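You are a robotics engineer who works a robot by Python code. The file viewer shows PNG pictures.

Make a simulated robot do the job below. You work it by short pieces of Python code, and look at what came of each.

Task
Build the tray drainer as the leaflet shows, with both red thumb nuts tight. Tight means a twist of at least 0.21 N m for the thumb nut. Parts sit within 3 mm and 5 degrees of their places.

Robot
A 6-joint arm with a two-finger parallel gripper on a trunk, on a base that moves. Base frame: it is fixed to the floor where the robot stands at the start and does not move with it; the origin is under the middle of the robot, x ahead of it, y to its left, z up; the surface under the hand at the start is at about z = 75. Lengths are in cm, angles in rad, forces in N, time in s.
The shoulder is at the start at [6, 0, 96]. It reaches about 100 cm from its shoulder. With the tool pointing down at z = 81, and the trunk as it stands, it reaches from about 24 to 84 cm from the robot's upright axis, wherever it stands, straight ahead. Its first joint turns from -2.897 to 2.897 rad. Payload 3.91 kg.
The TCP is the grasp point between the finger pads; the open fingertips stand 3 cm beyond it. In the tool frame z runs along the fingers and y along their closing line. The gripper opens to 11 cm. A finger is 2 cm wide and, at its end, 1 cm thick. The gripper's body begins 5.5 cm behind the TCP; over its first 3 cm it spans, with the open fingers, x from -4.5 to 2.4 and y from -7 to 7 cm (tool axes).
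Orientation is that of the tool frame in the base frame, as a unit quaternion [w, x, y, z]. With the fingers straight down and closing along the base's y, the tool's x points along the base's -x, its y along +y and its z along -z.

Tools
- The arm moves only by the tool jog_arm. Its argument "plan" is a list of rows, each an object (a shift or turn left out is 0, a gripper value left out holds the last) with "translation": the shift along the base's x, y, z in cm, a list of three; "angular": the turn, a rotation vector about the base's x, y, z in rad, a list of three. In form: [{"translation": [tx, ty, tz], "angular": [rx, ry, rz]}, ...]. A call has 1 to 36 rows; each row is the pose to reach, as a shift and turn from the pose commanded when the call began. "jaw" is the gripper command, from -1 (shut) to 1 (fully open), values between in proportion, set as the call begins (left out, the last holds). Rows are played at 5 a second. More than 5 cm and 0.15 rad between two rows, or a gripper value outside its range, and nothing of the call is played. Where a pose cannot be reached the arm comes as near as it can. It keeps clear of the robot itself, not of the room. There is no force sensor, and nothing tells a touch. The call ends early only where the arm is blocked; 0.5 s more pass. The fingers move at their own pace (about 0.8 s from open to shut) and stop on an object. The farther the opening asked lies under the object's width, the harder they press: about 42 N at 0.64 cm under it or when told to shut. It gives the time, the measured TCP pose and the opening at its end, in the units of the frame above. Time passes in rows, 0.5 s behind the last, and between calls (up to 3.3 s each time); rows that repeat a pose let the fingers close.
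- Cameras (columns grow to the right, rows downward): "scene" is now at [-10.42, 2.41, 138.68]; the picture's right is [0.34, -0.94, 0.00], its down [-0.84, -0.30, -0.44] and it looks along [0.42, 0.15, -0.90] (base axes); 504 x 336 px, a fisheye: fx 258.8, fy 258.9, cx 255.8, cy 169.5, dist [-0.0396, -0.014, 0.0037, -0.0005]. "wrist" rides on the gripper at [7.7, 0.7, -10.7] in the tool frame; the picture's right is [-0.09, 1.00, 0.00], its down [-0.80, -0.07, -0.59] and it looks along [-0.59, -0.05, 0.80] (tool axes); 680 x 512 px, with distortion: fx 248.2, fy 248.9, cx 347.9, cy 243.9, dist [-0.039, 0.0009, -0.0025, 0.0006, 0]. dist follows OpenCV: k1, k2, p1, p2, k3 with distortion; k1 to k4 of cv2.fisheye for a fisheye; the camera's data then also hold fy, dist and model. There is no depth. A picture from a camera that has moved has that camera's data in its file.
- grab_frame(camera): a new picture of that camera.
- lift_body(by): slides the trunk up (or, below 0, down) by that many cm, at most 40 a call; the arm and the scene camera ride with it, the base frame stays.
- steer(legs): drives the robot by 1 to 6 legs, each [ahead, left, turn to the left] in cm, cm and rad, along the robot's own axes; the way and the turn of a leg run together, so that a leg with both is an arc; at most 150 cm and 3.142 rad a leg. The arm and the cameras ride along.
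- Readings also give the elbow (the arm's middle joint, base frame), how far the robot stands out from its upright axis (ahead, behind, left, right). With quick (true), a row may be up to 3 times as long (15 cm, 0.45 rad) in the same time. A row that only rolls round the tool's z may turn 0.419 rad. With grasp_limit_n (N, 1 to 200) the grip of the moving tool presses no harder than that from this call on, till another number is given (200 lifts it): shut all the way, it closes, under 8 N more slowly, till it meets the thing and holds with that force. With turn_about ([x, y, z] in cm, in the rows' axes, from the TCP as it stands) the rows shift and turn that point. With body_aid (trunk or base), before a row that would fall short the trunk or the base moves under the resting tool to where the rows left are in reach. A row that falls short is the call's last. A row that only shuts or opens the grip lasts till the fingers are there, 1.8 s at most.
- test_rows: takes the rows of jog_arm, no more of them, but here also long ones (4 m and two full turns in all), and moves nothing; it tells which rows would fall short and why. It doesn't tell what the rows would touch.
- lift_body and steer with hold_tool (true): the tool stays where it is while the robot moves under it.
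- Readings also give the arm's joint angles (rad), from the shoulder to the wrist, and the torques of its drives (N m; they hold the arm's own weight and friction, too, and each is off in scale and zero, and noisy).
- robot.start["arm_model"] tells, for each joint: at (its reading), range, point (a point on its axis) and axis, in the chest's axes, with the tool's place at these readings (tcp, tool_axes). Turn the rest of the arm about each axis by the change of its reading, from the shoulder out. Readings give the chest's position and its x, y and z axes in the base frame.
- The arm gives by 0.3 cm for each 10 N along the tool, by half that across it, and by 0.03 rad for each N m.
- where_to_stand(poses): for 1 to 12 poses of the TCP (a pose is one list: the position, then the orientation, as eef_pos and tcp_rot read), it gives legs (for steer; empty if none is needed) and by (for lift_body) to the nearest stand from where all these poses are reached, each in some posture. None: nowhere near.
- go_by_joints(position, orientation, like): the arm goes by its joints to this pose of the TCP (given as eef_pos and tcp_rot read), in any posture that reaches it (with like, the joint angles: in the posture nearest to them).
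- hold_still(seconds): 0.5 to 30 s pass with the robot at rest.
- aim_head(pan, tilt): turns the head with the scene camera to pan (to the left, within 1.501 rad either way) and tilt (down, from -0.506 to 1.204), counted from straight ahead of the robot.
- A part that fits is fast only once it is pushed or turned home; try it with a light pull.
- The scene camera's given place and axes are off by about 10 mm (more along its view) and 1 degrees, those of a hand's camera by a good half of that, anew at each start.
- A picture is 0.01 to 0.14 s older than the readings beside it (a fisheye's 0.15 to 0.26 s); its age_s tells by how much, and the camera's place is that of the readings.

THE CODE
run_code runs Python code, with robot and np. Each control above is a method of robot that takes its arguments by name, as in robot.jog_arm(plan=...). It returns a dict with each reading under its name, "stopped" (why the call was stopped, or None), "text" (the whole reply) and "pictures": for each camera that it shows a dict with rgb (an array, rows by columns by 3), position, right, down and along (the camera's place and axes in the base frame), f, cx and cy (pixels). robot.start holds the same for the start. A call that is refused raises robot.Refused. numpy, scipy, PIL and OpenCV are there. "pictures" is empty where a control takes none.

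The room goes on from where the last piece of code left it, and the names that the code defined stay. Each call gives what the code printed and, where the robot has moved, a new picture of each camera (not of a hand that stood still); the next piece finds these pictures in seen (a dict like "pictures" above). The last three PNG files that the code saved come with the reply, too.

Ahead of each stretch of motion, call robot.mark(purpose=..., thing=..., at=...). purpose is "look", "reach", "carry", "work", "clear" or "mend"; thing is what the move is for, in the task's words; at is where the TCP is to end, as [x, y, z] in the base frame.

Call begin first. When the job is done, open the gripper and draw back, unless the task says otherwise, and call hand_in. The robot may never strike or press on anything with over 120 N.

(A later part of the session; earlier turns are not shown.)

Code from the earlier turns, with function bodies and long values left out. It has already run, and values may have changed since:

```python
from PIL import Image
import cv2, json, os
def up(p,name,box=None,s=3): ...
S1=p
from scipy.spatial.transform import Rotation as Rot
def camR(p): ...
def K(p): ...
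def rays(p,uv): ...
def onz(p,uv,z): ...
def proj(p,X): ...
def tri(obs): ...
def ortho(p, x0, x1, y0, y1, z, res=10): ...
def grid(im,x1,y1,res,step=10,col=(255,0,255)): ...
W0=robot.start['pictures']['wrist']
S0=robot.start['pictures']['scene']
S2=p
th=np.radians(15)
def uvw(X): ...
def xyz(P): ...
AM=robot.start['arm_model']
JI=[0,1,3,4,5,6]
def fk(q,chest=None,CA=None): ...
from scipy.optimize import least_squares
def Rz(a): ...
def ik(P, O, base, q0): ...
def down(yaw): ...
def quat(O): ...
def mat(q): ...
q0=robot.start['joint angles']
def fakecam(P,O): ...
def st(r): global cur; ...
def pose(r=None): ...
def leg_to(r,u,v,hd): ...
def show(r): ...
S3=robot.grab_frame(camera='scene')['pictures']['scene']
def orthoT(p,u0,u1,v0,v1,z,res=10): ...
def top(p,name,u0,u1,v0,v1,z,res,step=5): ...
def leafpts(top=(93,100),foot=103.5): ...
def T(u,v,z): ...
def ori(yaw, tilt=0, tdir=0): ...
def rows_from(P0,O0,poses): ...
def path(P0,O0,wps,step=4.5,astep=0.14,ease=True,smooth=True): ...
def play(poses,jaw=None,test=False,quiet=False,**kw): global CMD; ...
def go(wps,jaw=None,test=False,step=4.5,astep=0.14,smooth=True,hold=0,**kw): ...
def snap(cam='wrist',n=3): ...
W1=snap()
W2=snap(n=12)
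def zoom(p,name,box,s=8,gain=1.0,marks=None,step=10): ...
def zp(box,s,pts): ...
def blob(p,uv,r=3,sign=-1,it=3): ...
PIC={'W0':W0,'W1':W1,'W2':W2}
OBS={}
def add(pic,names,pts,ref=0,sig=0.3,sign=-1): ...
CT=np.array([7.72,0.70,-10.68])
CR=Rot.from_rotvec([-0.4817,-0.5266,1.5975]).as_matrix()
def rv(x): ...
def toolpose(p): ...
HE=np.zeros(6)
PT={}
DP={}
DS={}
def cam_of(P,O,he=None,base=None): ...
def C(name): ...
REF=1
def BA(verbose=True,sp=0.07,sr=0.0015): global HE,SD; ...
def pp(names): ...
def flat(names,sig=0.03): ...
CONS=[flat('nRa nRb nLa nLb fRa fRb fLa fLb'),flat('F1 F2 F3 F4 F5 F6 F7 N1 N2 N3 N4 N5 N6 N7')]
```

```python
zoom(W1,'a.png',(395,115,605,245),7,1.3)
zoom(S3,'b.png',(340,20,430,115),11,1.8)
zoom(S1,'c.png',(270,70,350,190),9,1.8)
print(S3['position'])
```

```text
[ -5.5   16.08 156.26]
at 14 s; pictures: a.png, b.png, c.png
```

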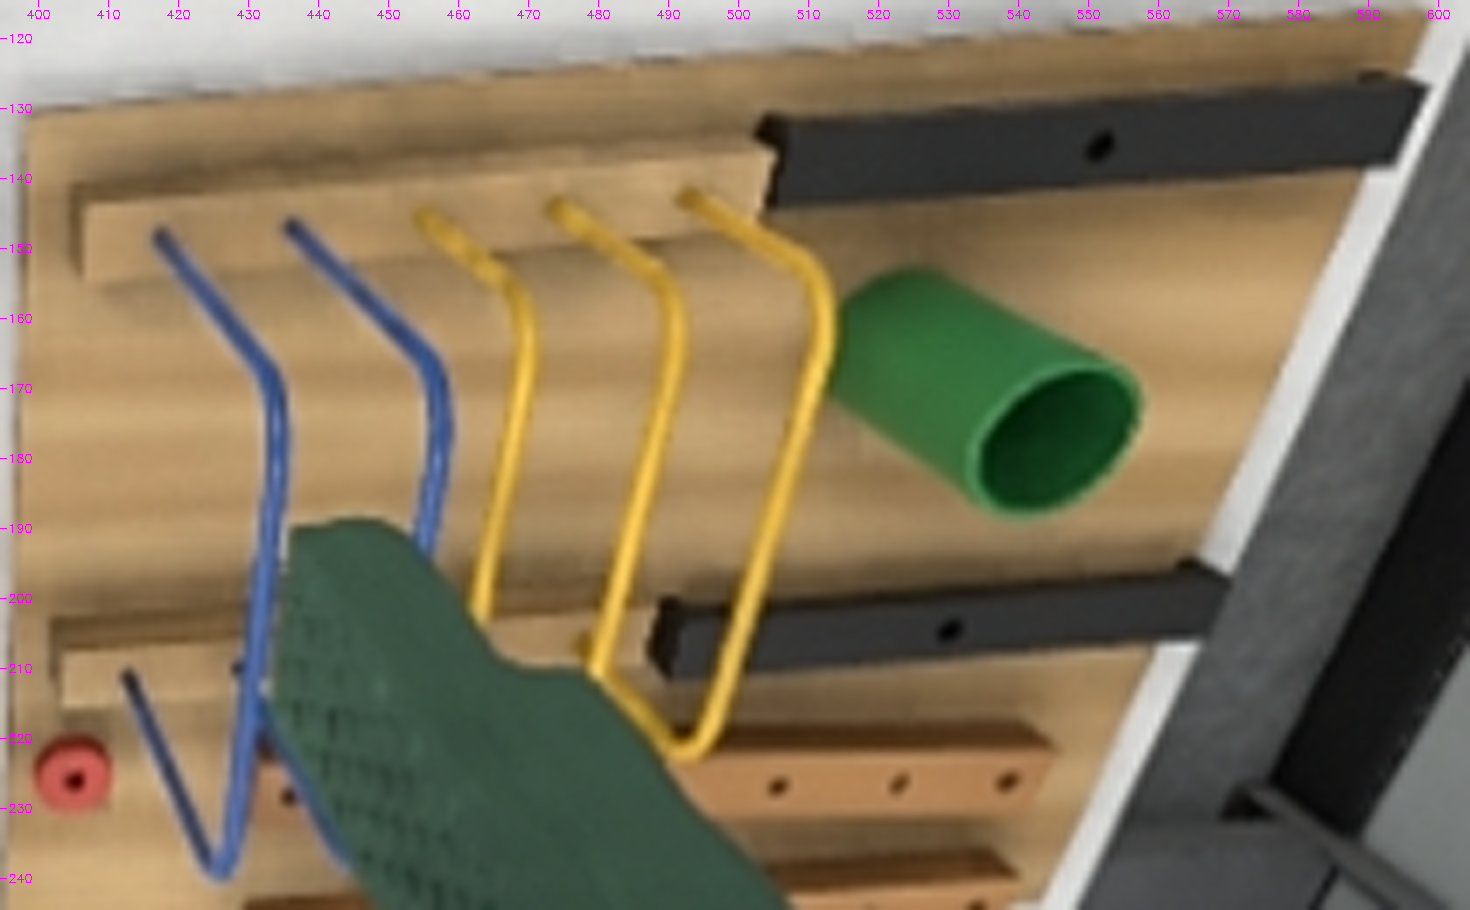

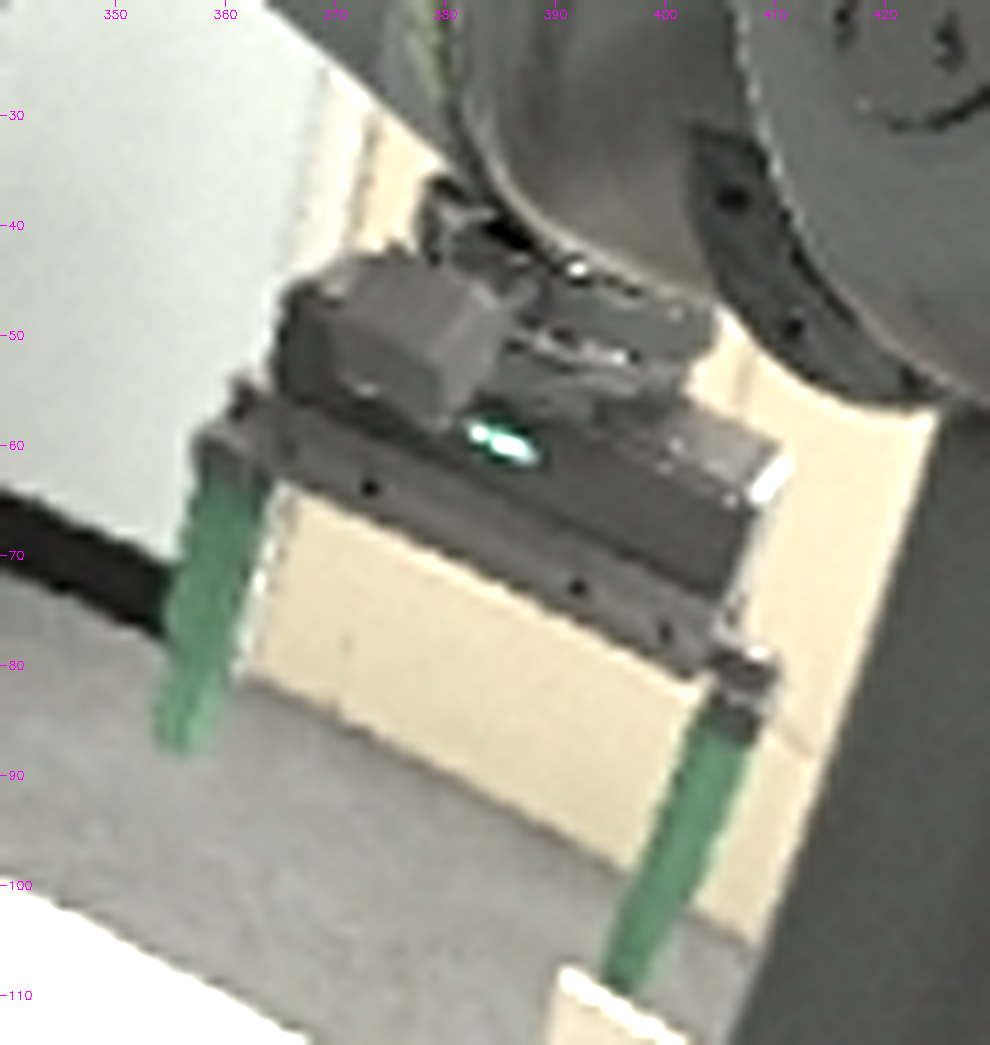

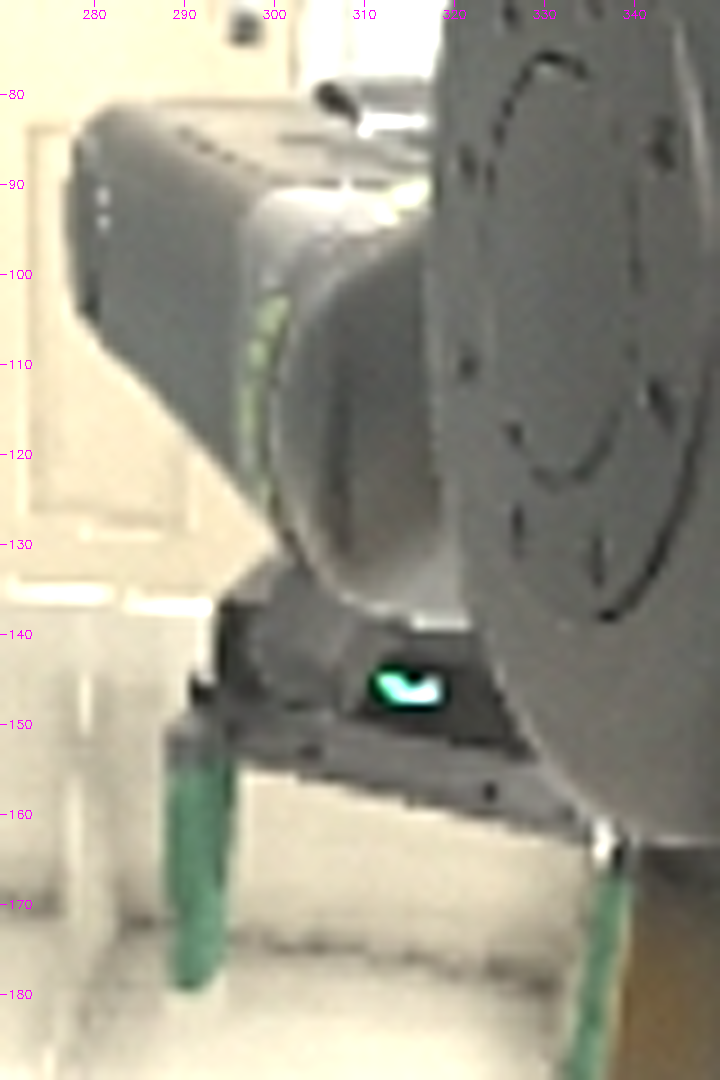

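```python
def toolcam(): return cam_of(np.zeros(3),np.eye(3))
def onplane(c,uv,n,d):
    r=rays(c,uv); o=c['position']; t=(d-o@n)/(r@n); return o+r*t[:,None]
tc=toolcam()
print('body on x=2.4\n',onplane(tc,[(617,420),(104,430),(545,320),(165,342),(520,264),(180,285),(550,310),(155,330),(420,420),(600,445)],np.array([1.,0,0]),2.4))
print('fingers')
print(onplane(tc,[(436,190),(433,216),(465,266)],np.array([0,1.,0]),5.52)); print(onplane(tc,[(263,206),(271,230),(251,281)],np.array([0,1.,0]),-5.52))
b1=(395,115)
add('W1','B1n B2n Y1n Y2n Y3n B1f',zp(b1,7,[(160,237),(292,227),(424,217),(556,208),(688,199),(128,677)]),0,0.6)
add('W0','B1n B2n Y1n B1f B2f Y1f Y2f Y3f',zp((545,80),6,[(351,344),(513,294),(676,246),(243,825),(377,789),(513,751),(650,713),(787,676)]),0,0.6)
add('W2','Y1f Y2f Y3f',zp((30,155),6,[(901,643),(813,668),(730,692)]),0,0.6)
add('W1','B2f Y2f',zp(b1,7,[(241,668),(583,643)]),0,1.0)
del OBS[('W1','Y2f')]; add('W1','Y3f',zp(b1,7,[(583,643)]),0,1.0)
CONS=CONS[:2]+[flat('B1n B2n Y1n B1f B2f Y1f Y2f Y3f',0.05)]
BA(); pp('B1n B2n Y1n B1f B2f Y1f Y2f Y3f')
c1=C('W1'); nv=np.array([-np.sin(th),np.cos(th),0]); nu=np.array([np.cos(th),np.sin(th),0])
print('blue1',uvw(onplane(c1,zp(b1,7,[(160,237),(265,375),(277,430),(250,700),(228,850),(215,872),(128,677)]),nv,uvw(PT['B1n'])[0,1])))
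print('y3',uvw(onplane(c1,zp(b1,7,[(688,199),(810,268),(824,330),(760,560),(710,730),(685,752)]),nv,uvw(PT['Y3f'])[0,1])))
X,e=tri([(c1,zp(b1,7,[(1055,440)])[0]),(C('W2'),zp((30,155),6,[(600,1038)])[0])]); print('cup top',uvw(X),e)
print('cup rim',uvw(onz(c1,zp(b1,7,[(965,465),(1143,405),(1085,362),(1020,520)]),X[2])))
print('bar near',uvw(onz(c1,zp(b1,7,[(786,120),(776,207),(1428,90),(1392,164),(1100,146)]),77.3)))
print('bar far',uvw(onz(c1,zp(b1,7,[(680,612),(668,680),(1232,578)]),77.3)), uvw(onz(C('W2'),zp((30,155),6,[(271,775),(317,820),(625,654),(672,703)]),77.3)))
print('rails',uvw(onz(C('W2'),zp((30,155),6,[(655,222),(718,300),(846,433),(895,512)]),77.52)))
print('nutB',uvw(onz(C('W2'),zp((30,155),6,[(565,866)]),76.5)))
```

```text
body on x=2.4
 [[ 2.4   5.06 -9.23]
 [ 2.4  -4.9  -9.12]
 [ 2.4   5.06 -7.01]
 [ 2.4  -4.73 -7.05]
 [ 2.4   5.54 -4.96]
 [ 2.4  -5.53 -4.87]
 [ 2.4   5.36 -6.73]
 [ 2.4  -5.29 -6.65]
 [ 2.4   1.54 -8.98]
 [ 2.4   4.49 -9.57]]
fingers
[[ 1.02  5.52  3.56]
 [-0.8   5.52  3.52]
 [-0.41  5.52 -1.87]]
[[ 0.83 -5.52  3.76]
 [-1.06 -5.52  3.8 ]
 [-1.31 -5.52 -0.95]]
HE [0.0985, -0.0339, 0.0069, -0.001, 0.0034, 0.0021] sd [0.2008, 0.1502, 0.3963, 0.0013, 0.0028, 0.005] cost 6.8 DS {0: array([ 0.01, -0.03,  0.01])}
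W0 rms 0.13 dp [0.0, -0.01, 0.01] [0.0001, -0.0002, 0.0006] []
W1 rms 0.16 dp [-0.0, 0.0, -0.01] [0.0, 0.0003, -0.0005] []
W2 rms 0.12 dp [0.0, 0.0, 0.0] [0.0002, -0.0, -0.0001] []
B1n [66.91 44.63 77.89] [0.17 0.19 0.48]
B2n [66.95 48.85 77.89] [0.19 0.21 0.48]
Y1n [67.02 53.09 77.9 ] [0.21 0.23 0.48]
B1f [82.92 44.51 77.89] [0.2  0.2  0.48]
B2f [82.98 48.71 77.9 ] [0.22 0.24 0.48]
Y1f [83.05 53.   77.9 ] [0.21 0.23 0.48]
Y2f [83.1  57.22 77.9 ] [0.23 0.25 0.48]
Y3f [83.15 61.41 77.9 ] [0.25 0.27 0.48]
blue1 [[66.87 44.63 77.98]
 [67.08 44.63 90.3 ]
 [68.02 44.63 91.78]
 [75.93 44.63 92.02]
 [81.44 44.63 91.55]
 [83.   44.63 90.51]
 [83.21 44.63 77.41]]
y3 [[67.05 61.41 78.18]
 [67.05 61.41 85.6 ]
 [68.36 61.41 87.03]
 [75.39 61.41 87.08]
 [81.42 61.41 87.03]
 [82.86 61.41 86.04]]
cup top [[73.5  71.55 84.21]] [array([-0.2, -0.2]), array([-0.3,  0.1])]
cup rim [[74.16 68.99 84.21]
 [72.62 74.05 84.21]
 [71.08 71.67 84.21]
 [76.22 71.44 84.21]]
bar near [[65.09 64.49 77.3 ]
 [67.8  64.87 77.3 ]
 [65.66 85.48 77.3 ]
 [67.93 85.32 77.3 ]
 [66.67 75.09 77.3 ]]
bar far [[82.42 65.17 77.3 ]
 [85.32 65.4  77.3 ]
 [82.85 86.1  77.3 ]] [[85.49 85.99 77.3 ]
 [82.97 86.1  77.3 ]
 [85.65 65.01 77.3 ]
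 [83.2  64.9  77.3 ]]
rails [[98.84 50.68 77.52]
 [96.03 50.54 77.52]
 [90.67 49.6  77.52]
 [87.56 49.99 77.52]]
nutB [[77.22 77.81 76.5 ]]
at 14 s; pictures: none, as the robot has not moved
```

```python
a=zoom(W1,None,(232,196,282,246),14,1.8,step=5); b=zoom(W2,None,(422,180,472,230),14,1.8,step=5)
Image.fromarray(np.hstack([a,b])).save('a.png')
S4=snap('scene',6)
CORR=np.array([0,0,0.58])
ns='F1 F7 N1 N7 nutAh bdFR nRa nRb nLa nLb fLa fLb sLb B1n B2n Y1n B1f speck'.split()
zoom(S4,'b.png',(230,80,430,230),7,1.0,marks=proj(S4,[PT[n_]+CORR for n_ in ns]))
zoom(S4,'c.png',(120,170,330,336),7,1.6)
```

```text
at 14 s; pictures: a.png, b.png, c.png
```

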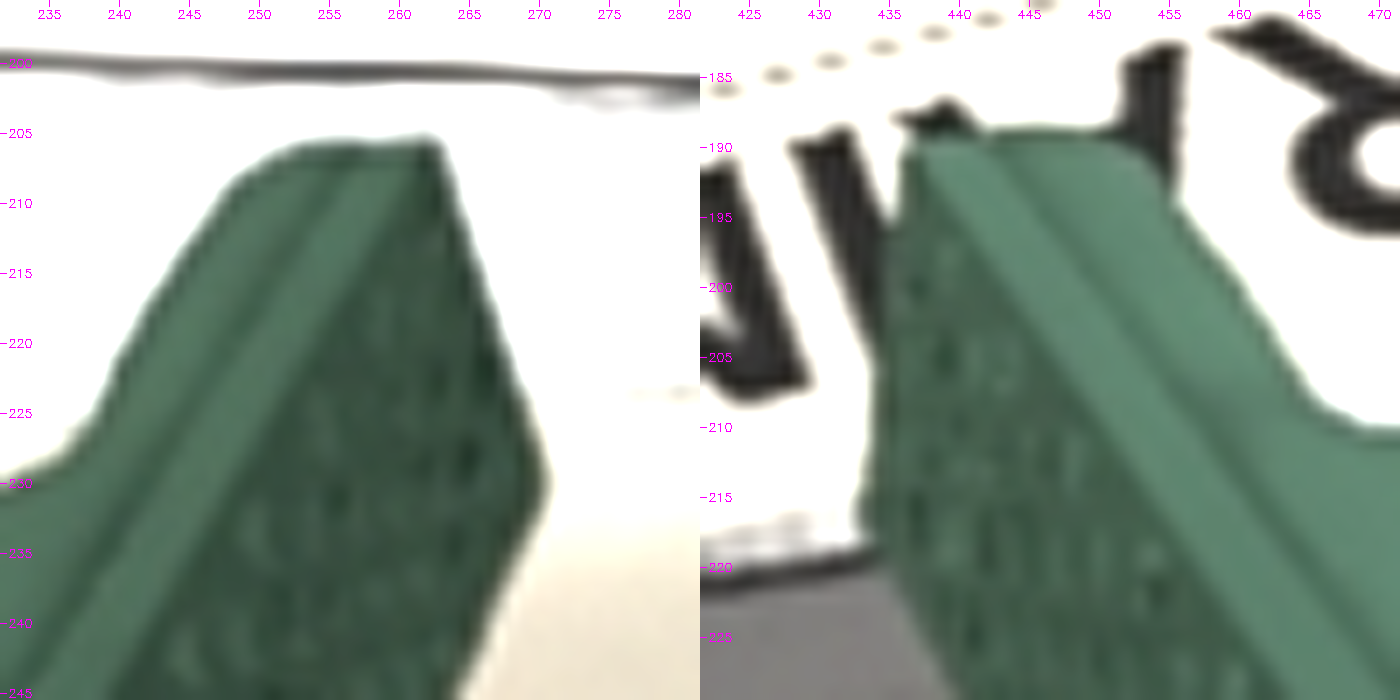

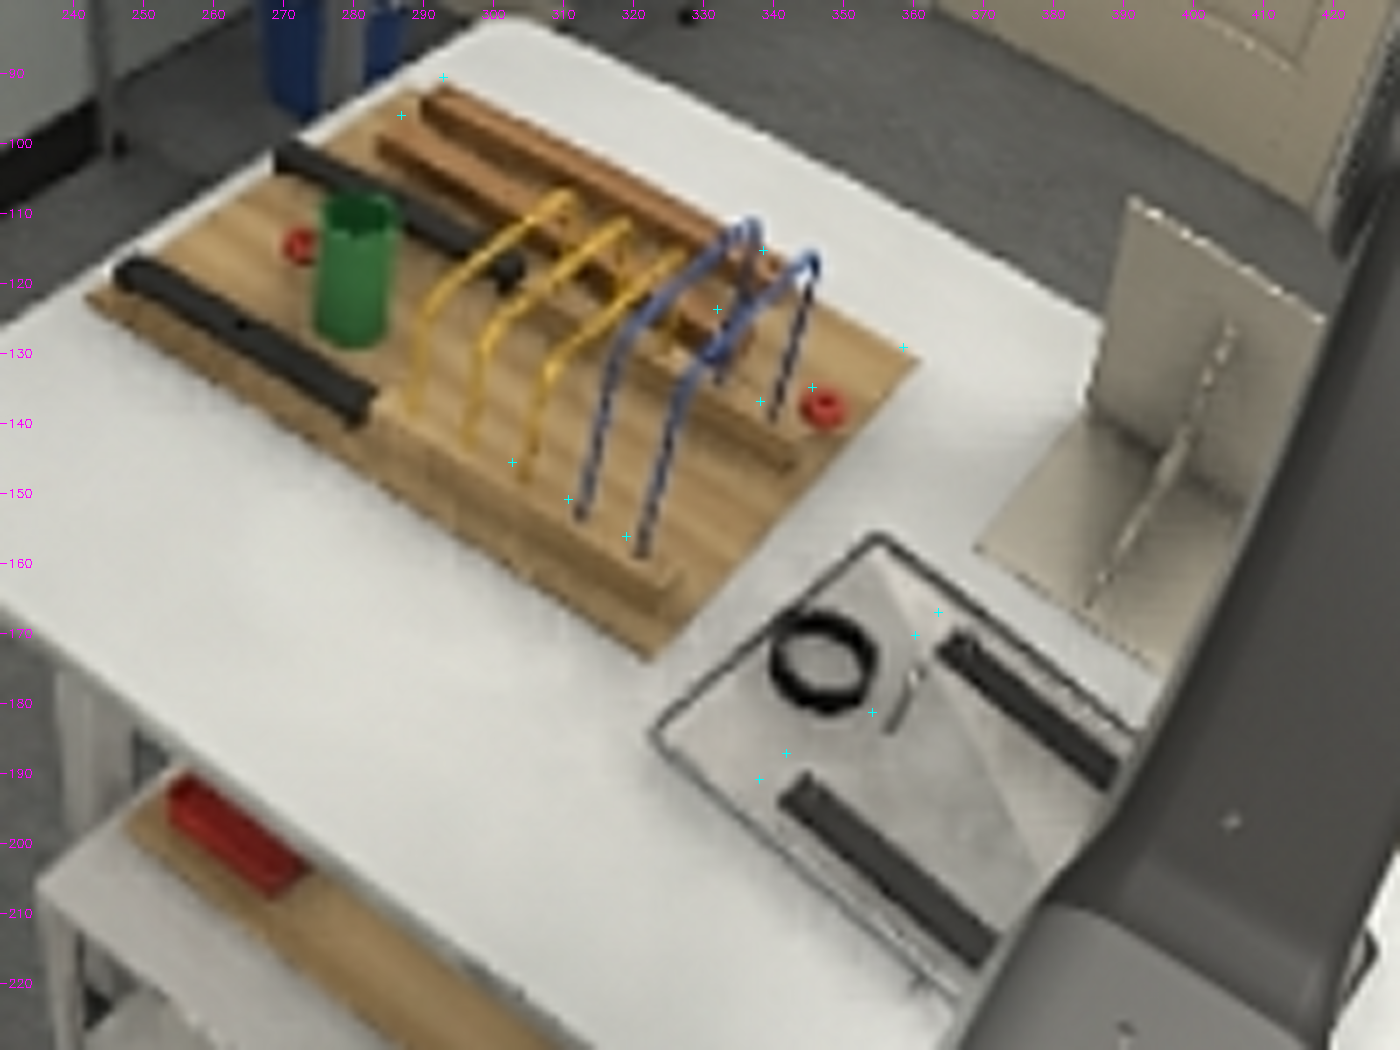

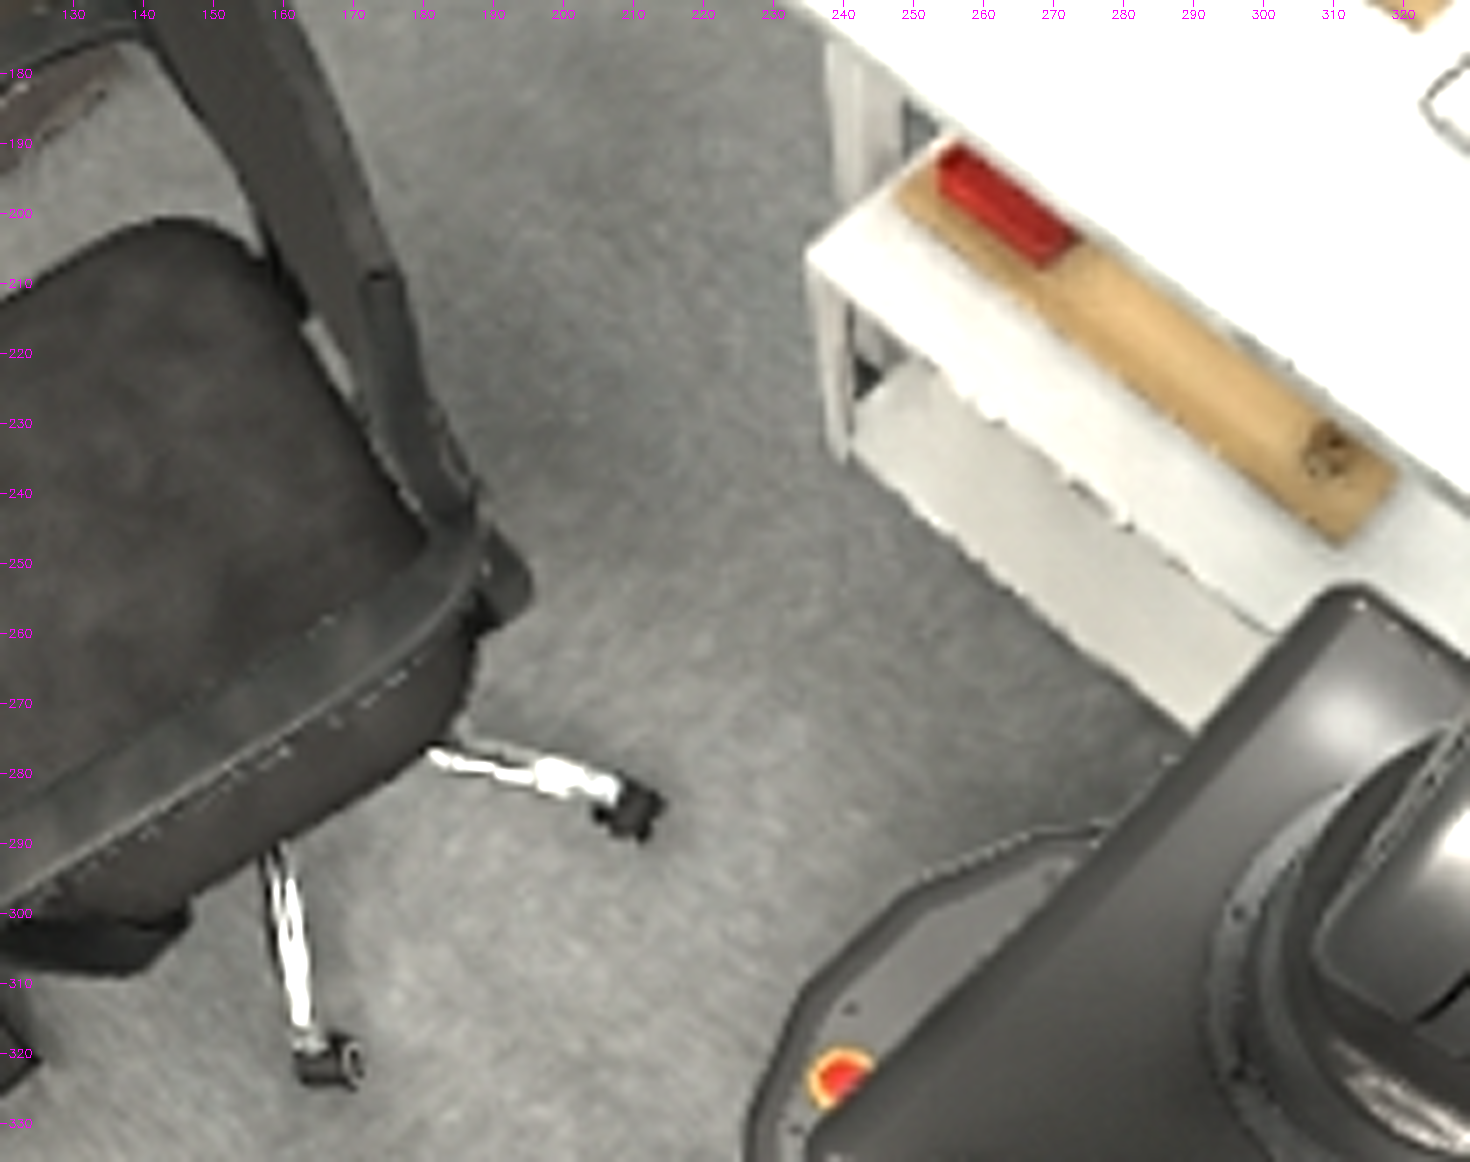

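```python
FT=[((262.7,205.3),(0.97,-5.52,3.0)),((271.1,230.6),(-0.97,-5.52,3.0)),((436.2,189.7),(0.97,5.52,3.0)),((433.0,216.7),(-0.97,5.52,3.0))]
def fcon(G,he):
    c=cam_of(np.zeros(3),np.eye(3),he)
    return ((proj(c,[f[1] for f in FT])-np.array([f[0] for f in FT]))/0.7).ravel()
CONS.append(fcon)
BA(); print(fcon(None,HE)*0.7); pp('F1 F4 F7 N1 N4 N7 nRa nLa fLb sLb sRb sLt speck bdFR')
SO=[(S4,n_,uv) for n_,uv in zip('bdFR nutAh B1n B2n B1f nLa nLb fLa fLb sLb'.split(),zp((230,80),7,[(920,360),(824,405),(641,553),(580,517),(774,417),(777,799),(806,771),(935,652),(959,628),(890,728)]))]
a=zoom(S0,None,(80,0,290,100),7,1.0,marks=proj(S0,[PT[n_] for n_ in 'bdFR nutAh B1n B2n B1f nLa nLb fLa fLb sLb'.split()]))
Image.fromarray(a).save('a.png')
zoom(S0,'b.png',(60,100,260,330),5,1.6)
zoom(S2,'c.png',(100,220,280,336),7,1.2)
```

```text
HE [0.1269, -0.07, -0.6436, -0.0016, 0.0031, 0.0039] sd [0.0526, 0.0398, 0.0622, 0.0013, 0.0023, 0.0028] cost 9.2 DS {0: array([-0.01,  0.02,  0.  ])}
W0 rms 0.13 dp [-0.0, 0.0, 0.01] [0.0001, -0.0001, 0.0007] []
W1 rms 0.16 dp [-0.0, 0.02, -0.02] [0.0001, 0.0003, -0.0003] []
W2 rms 0.13 dp [0.0, -0.03, 0.01] [0.0004, 0.0001, 0.0001] []
[-0.1  -0.32 -0.29 -0.43  0.08  0.34 -0.07  0.45]
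F1 [97.42 52.22 78.17] [0.14 0.18 0.23]
F4 [97.61 66.75 78.17] [0.17 0.24 0.23]
F7 [97.78 81.25 78.17] [0.21 0.28 0.23]
N1 [89.2  51.39 78.17] [0.13 0.17 0.22]
N4 [90.27 65.88 78.17] [0.18 0.23 0.23]
N7 [91.34 80.36 78.17] [0.2  0.27 0.23]
nRa [55.68 -1.9  75.62] [0.12 0.14 0.23]
nLa [59.85 29.85 75.62] [0.11 0.11 0.23]
fLb [78.38 27.39 75.62] [0.13 0.12 0.23]
sLb [68.88 27.11 75.27] [0.1  0.1  0.25]
sRb [65.1  -1.7  75.14] [0.12 0.12 0.25]
sLt [68.7  27.11 81.52] [0.18 0.18 0.38]
speck [51.02 -5.96 74.81] [0.16 0.25 0.52]
bdFR [99.37 40.58 75.33] [0.16 0.22 0.33]
at 14 s; pictures: a.png, b.png, c.png
```

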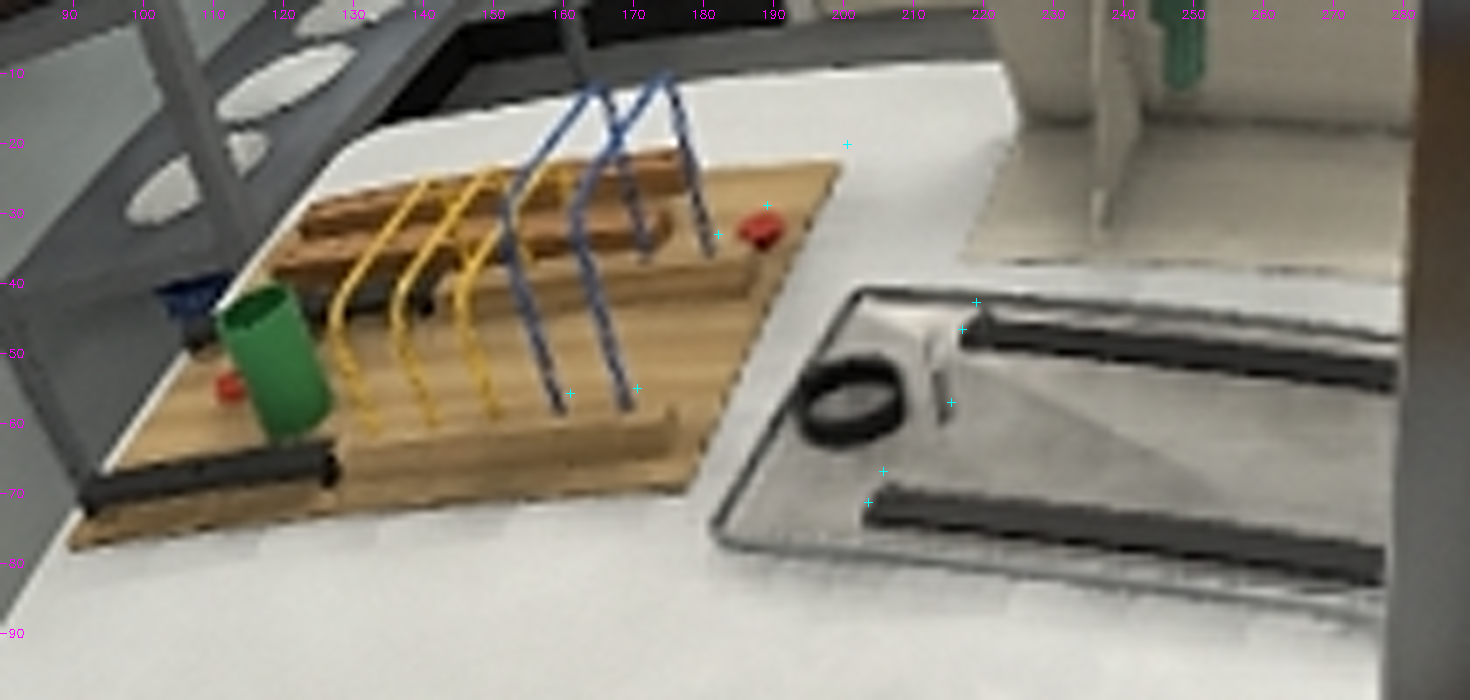

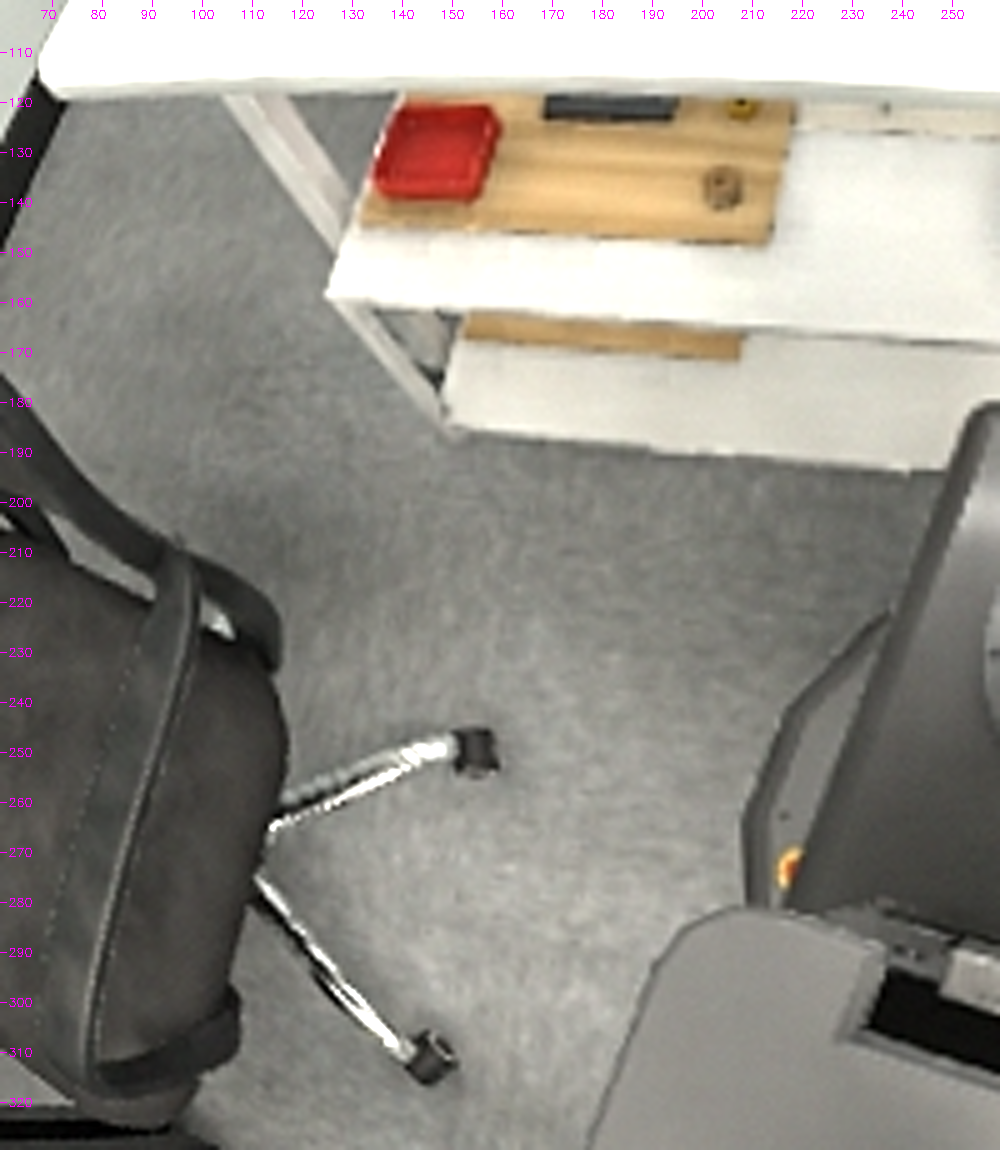

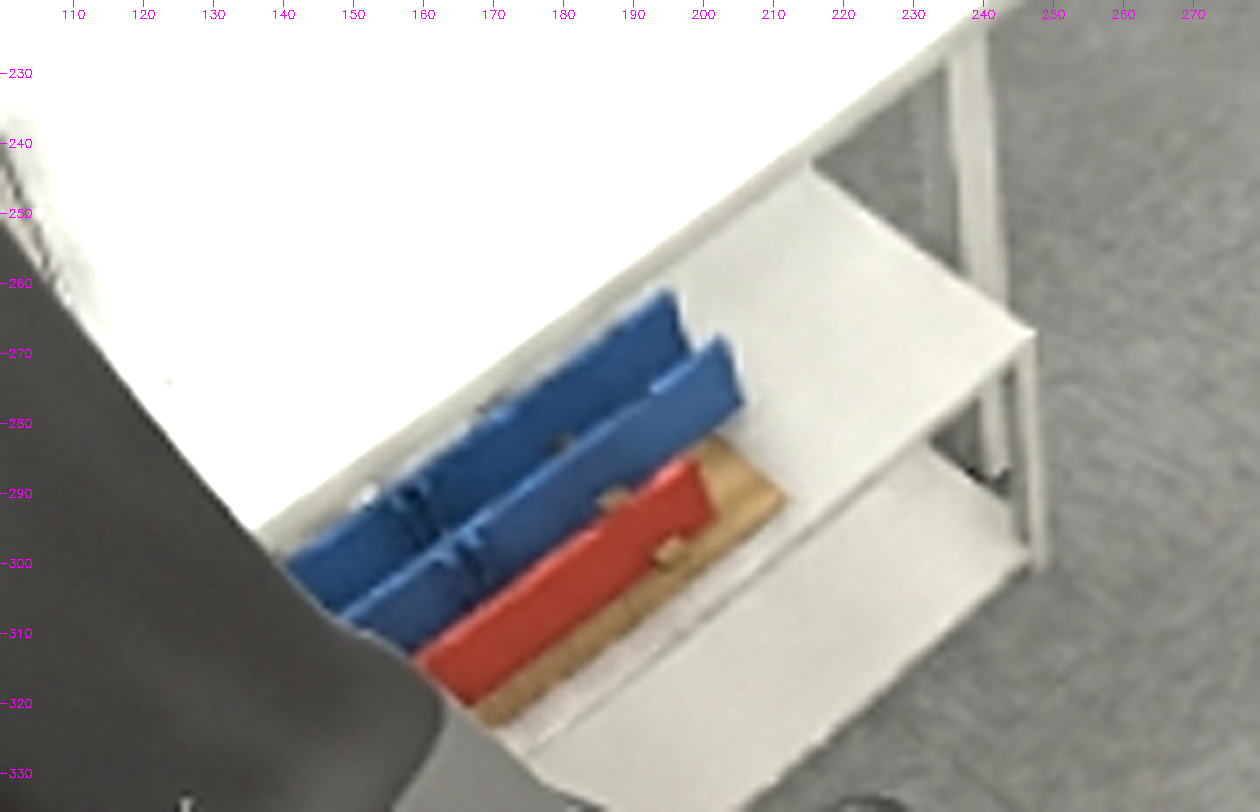

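```python
SO+=[(S0,n_,uv) for n_,uv in zip('bdFR nutAh B1n B2n B1f nLa nLb fLa sLb'.split(),zp((80,0),7,[(839,163),(761,223),(626,407),(560,411),(709,255),(861,524),(876,487),(958,347),(944,422)]))]
SO+=[(S2,'speck',(123.7,274.1))]
PAIRS={'cast':[(S0,zp((60,100),5,[(477,753)])[0]),(S4,zp((120,170),7,[(630,811)])[0])],
 'cast2':[(S0,zp((60,100),5,[(431,1058)])[0]),(S4,zp((120,170),7,[(328,1063)])[0])],
 'shelf':[(S0,zp((60,100),5,[(327,294)])[0]),(S4,zp((120,170),7,[(806,251)])[0])],
 'foot':[(S0,zp((60,100),5,[(447,430)])[0]),(S4,zp((120,170),7,[(843,463)])[0])],
 'boardc':[(S0,zp((60,100),5,[(768,243)])[0]),(S4,zp((120,170),7,[(1338,546)])[0])],
 'backtop':[(S0,(4,148)),(S1,(28,227)),(S4,(130.5,132.7))],
 'arm':[(S0,zp((60,100),5,[(190,570)])[0]),(S4,zp((120,170),7,[(468,530)])[0])]}
SE=np.zeros(6)
def SC(p,se=None):
    se=SE if se is None else se
    c=dict(p); Rm=camR(p); c['position']=p['position']+Rm@se[:3]; c['right'],c['down'],c['along']=(Rm@rv(se[3:])).T; return c
def f(se):
    o=[(proj(SC(p,se),PT[n_])[0]-uv)/0.4 for p,n_,uv in SO]
    for k in ('cast','cast2','shelf','foot','boardc'):
        X,e=tri([(SC(p,se),uv) for p,uv in PAIRS[k]])
        o+=[(proj(SC(p,se),X)[0]-uv)/0.5 for p,uv in PAIRS[k]]
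    return np.r_[np.concatenate(o),se[:3]/1.0,se[3:]/0.017]
s=least_squares(f,np.zeros(6),loss='soft_l1'); SE=s.x; print(SE.round(4).tolist(),np.sqrt((s.fun[:-6]**2).mean()))
for k in PAIRS:
    X,e=tri([(SC(p),uv) for p,uv in PAIRS[k]]); print(k,uvw(X),e)
s4=SC(S4)
print('foot z0',uvw(onz(s4,[PAIRS['foot'][1][1]],0)),uvw(onz(SC(S0),[PAIRS['foot'][0][1]],0)),uvw(onz(SC(S2),[(247.7,301)],0)))
for z in (35,38,41): print(z,'shelf',uvw(onz(s4,[PAIRS['shelf'][1][1]],z)),uvw(onz(SC(S0),[PAIRS['shelf'][0][1],(250,168)],z)).ravel(),uvw(onz(SC(S2),[(247.3,267)],z)))
print('caster edge',uvw(onz(s4,zp((120,170),7,[(665,805),(645,840)]),3)),uvw(onz(SC(S0),zp((60,100),5,[(500,768),(495,735)]),3)))
print('table edge',uvw(onz(s4,[(240,172),(335,245)],74.9)),uvw(onz(C('W1'),[(100,52),(300,21),(480,2)],74.9)))
for z in (25,30,35,40): print(z,'base rim',np.linalg.norm((onz(s4,zp((120,170),7,[(800,982),(912,885),(1030,830),(747,1110)]),z)-[6.28,13.18,0])[:,:2],axis=1))
```

```text
[-0.0248, -0.268, 1.5195, 0.012, -0.0041, 0.0113] 0.541900096806757
cast [[ 5.85 62.62  4.  ]] [array([-0.1,  0.1]), array([ 0.1, -0. ])]
cast2 [[-29.59  62.84   6.16]] [array([-0.1,  0.2]), array([ 0.2, -0.1])]
shelf [[44.18 75.47 36.65]] [array([-0.,  0.]), array([ 0., -0.])]
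foot [[39.22 68.57 15.56]] [array([ 0., -0.]), array([ 0., -0.])]
boardc [[50.7  29.79 38.85]] [array([-0.3,  0.2]), array([ 0.3, -0. ])]
backtop [[ 18.41 107.21  89.35]] [array([-0.6, -0. ]), array([0.5, 0.7]), array([ 0.2, -0.2])]
arm [[ 8.53 64.81 60.2 ]] [array([-0.3,  0.3]), array([ 0.4, -0.1])]
foot z0 [[43.6  74.23  0.  ]] [[45.31 76.67  0.  ]] [[ 42.71 -55.08   0.  ]]
35 shelf [[44.79 76.27 35.  ]] [45.04 76.62 35.   43.84 12.42 35.  ] [[ 43.23 -57.23  35.  ]]
38 shelf [[43.68 74.81 38.  ]] [43.47 74.52 38.   42.3  12.21 38.  ] [[ 41.77 -55.76  38.  ]]
41 shelf [[42.56 73.35 41.  ]] [41.9  72.43 41.   40.77 11.99 41.  ] [[ 40.32 -54.28  41.  ]]
caster edge [[ 8.41 61.21  3.  ]
 [ 4.92 60.12  3.  ]] [[ 4.77 59.97  3.  ]
 [ 8.39 61.17  3.  ]]
table edge [[42.26 66.25 74.9 ]
 [41.02 19.96 74.9 ]] [[ 41.72 -19.6   74.9 ]
 [ 42.22  22.22  74.9 ]
 [ 42.42  55.61  74.9 ]]
25 base rim [27.78 27.28 27.45 27.5 ]
30 base rim [27.03 26.4  26.42 26.85]
35 base rim [26.28 25.54 25.4  26.21]
40 base rim [25.54 24.68 24.38 25.57]
at 14 s; pictures: none, as the robot has not moved
```

```python
def armpts(q,ch,hd):
    CA=Rz(hd); P,O,pts=fk(q,np.array(ch),CA)
    # joint axes
    Rm=np.eye(3); ax=[]
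    for i in JI:
        a=np.array(AM['axis'][i]); a=a/np.linalg.norm(a); ax.append(CA@Rm@a); Rm=Rm@rv(a*(q[i]-AM['at'][i]))
    fe=pts[3]+ax[3]*((pts[4]-pts[3])@ax[3])
    return P,O,pts,ax,fe
def circ(c,a,r,n=40):
    e=np.cross(a,[0.3,0.2,0.9]); e/=np.linalg.norm(e); f_=np.cross(a,e); t=np.linspace(0,2*np.pi,n,endpoint=False)
    return c+r*(np.outer(np.cos(t),e)+np.outer(np.sin(t),f_))
def over(S,q,ch,hd,box,s,name):
    P,O,pts,ax,fe=armpts(q,ch,hd)
    M=np.vstack([circ(fe,ax[4],4),circ(pts[3]+ax[3]*6,ax[3],4),circ(pts[4],ax[4],4,12),[P+O@np.array([0,5.5,3]),P+O@np.array([0,-5.5,3])],[fe]])
    zoom(S,name,box,s,1.7,marks=proj(SC(S),M))
over(S1,q0,[0.09,0.03,95.98],0.0,(262,40,400,190),7,'a.png')
over(S4,W2['q'],W2['chest'],0.258,(390,40,490,160),9,'b.png')
over(S3,W1['q'],W1['chest'],0.258,(340,0,470,115),9,'c.png')
print([np.linalg.norm(onz(s4,[(314,253.5)],z)[0,:2]-[6.28,13.18]) for z in (80,85,90,94)])
```

```text
[np.float64(25.465522495765423), np.float64(23.44198945954666), np.float64(21.44256907256253), np.float64(19.865290079804975)]
at 14 s; pictures: a.png, b.png, c.png
```

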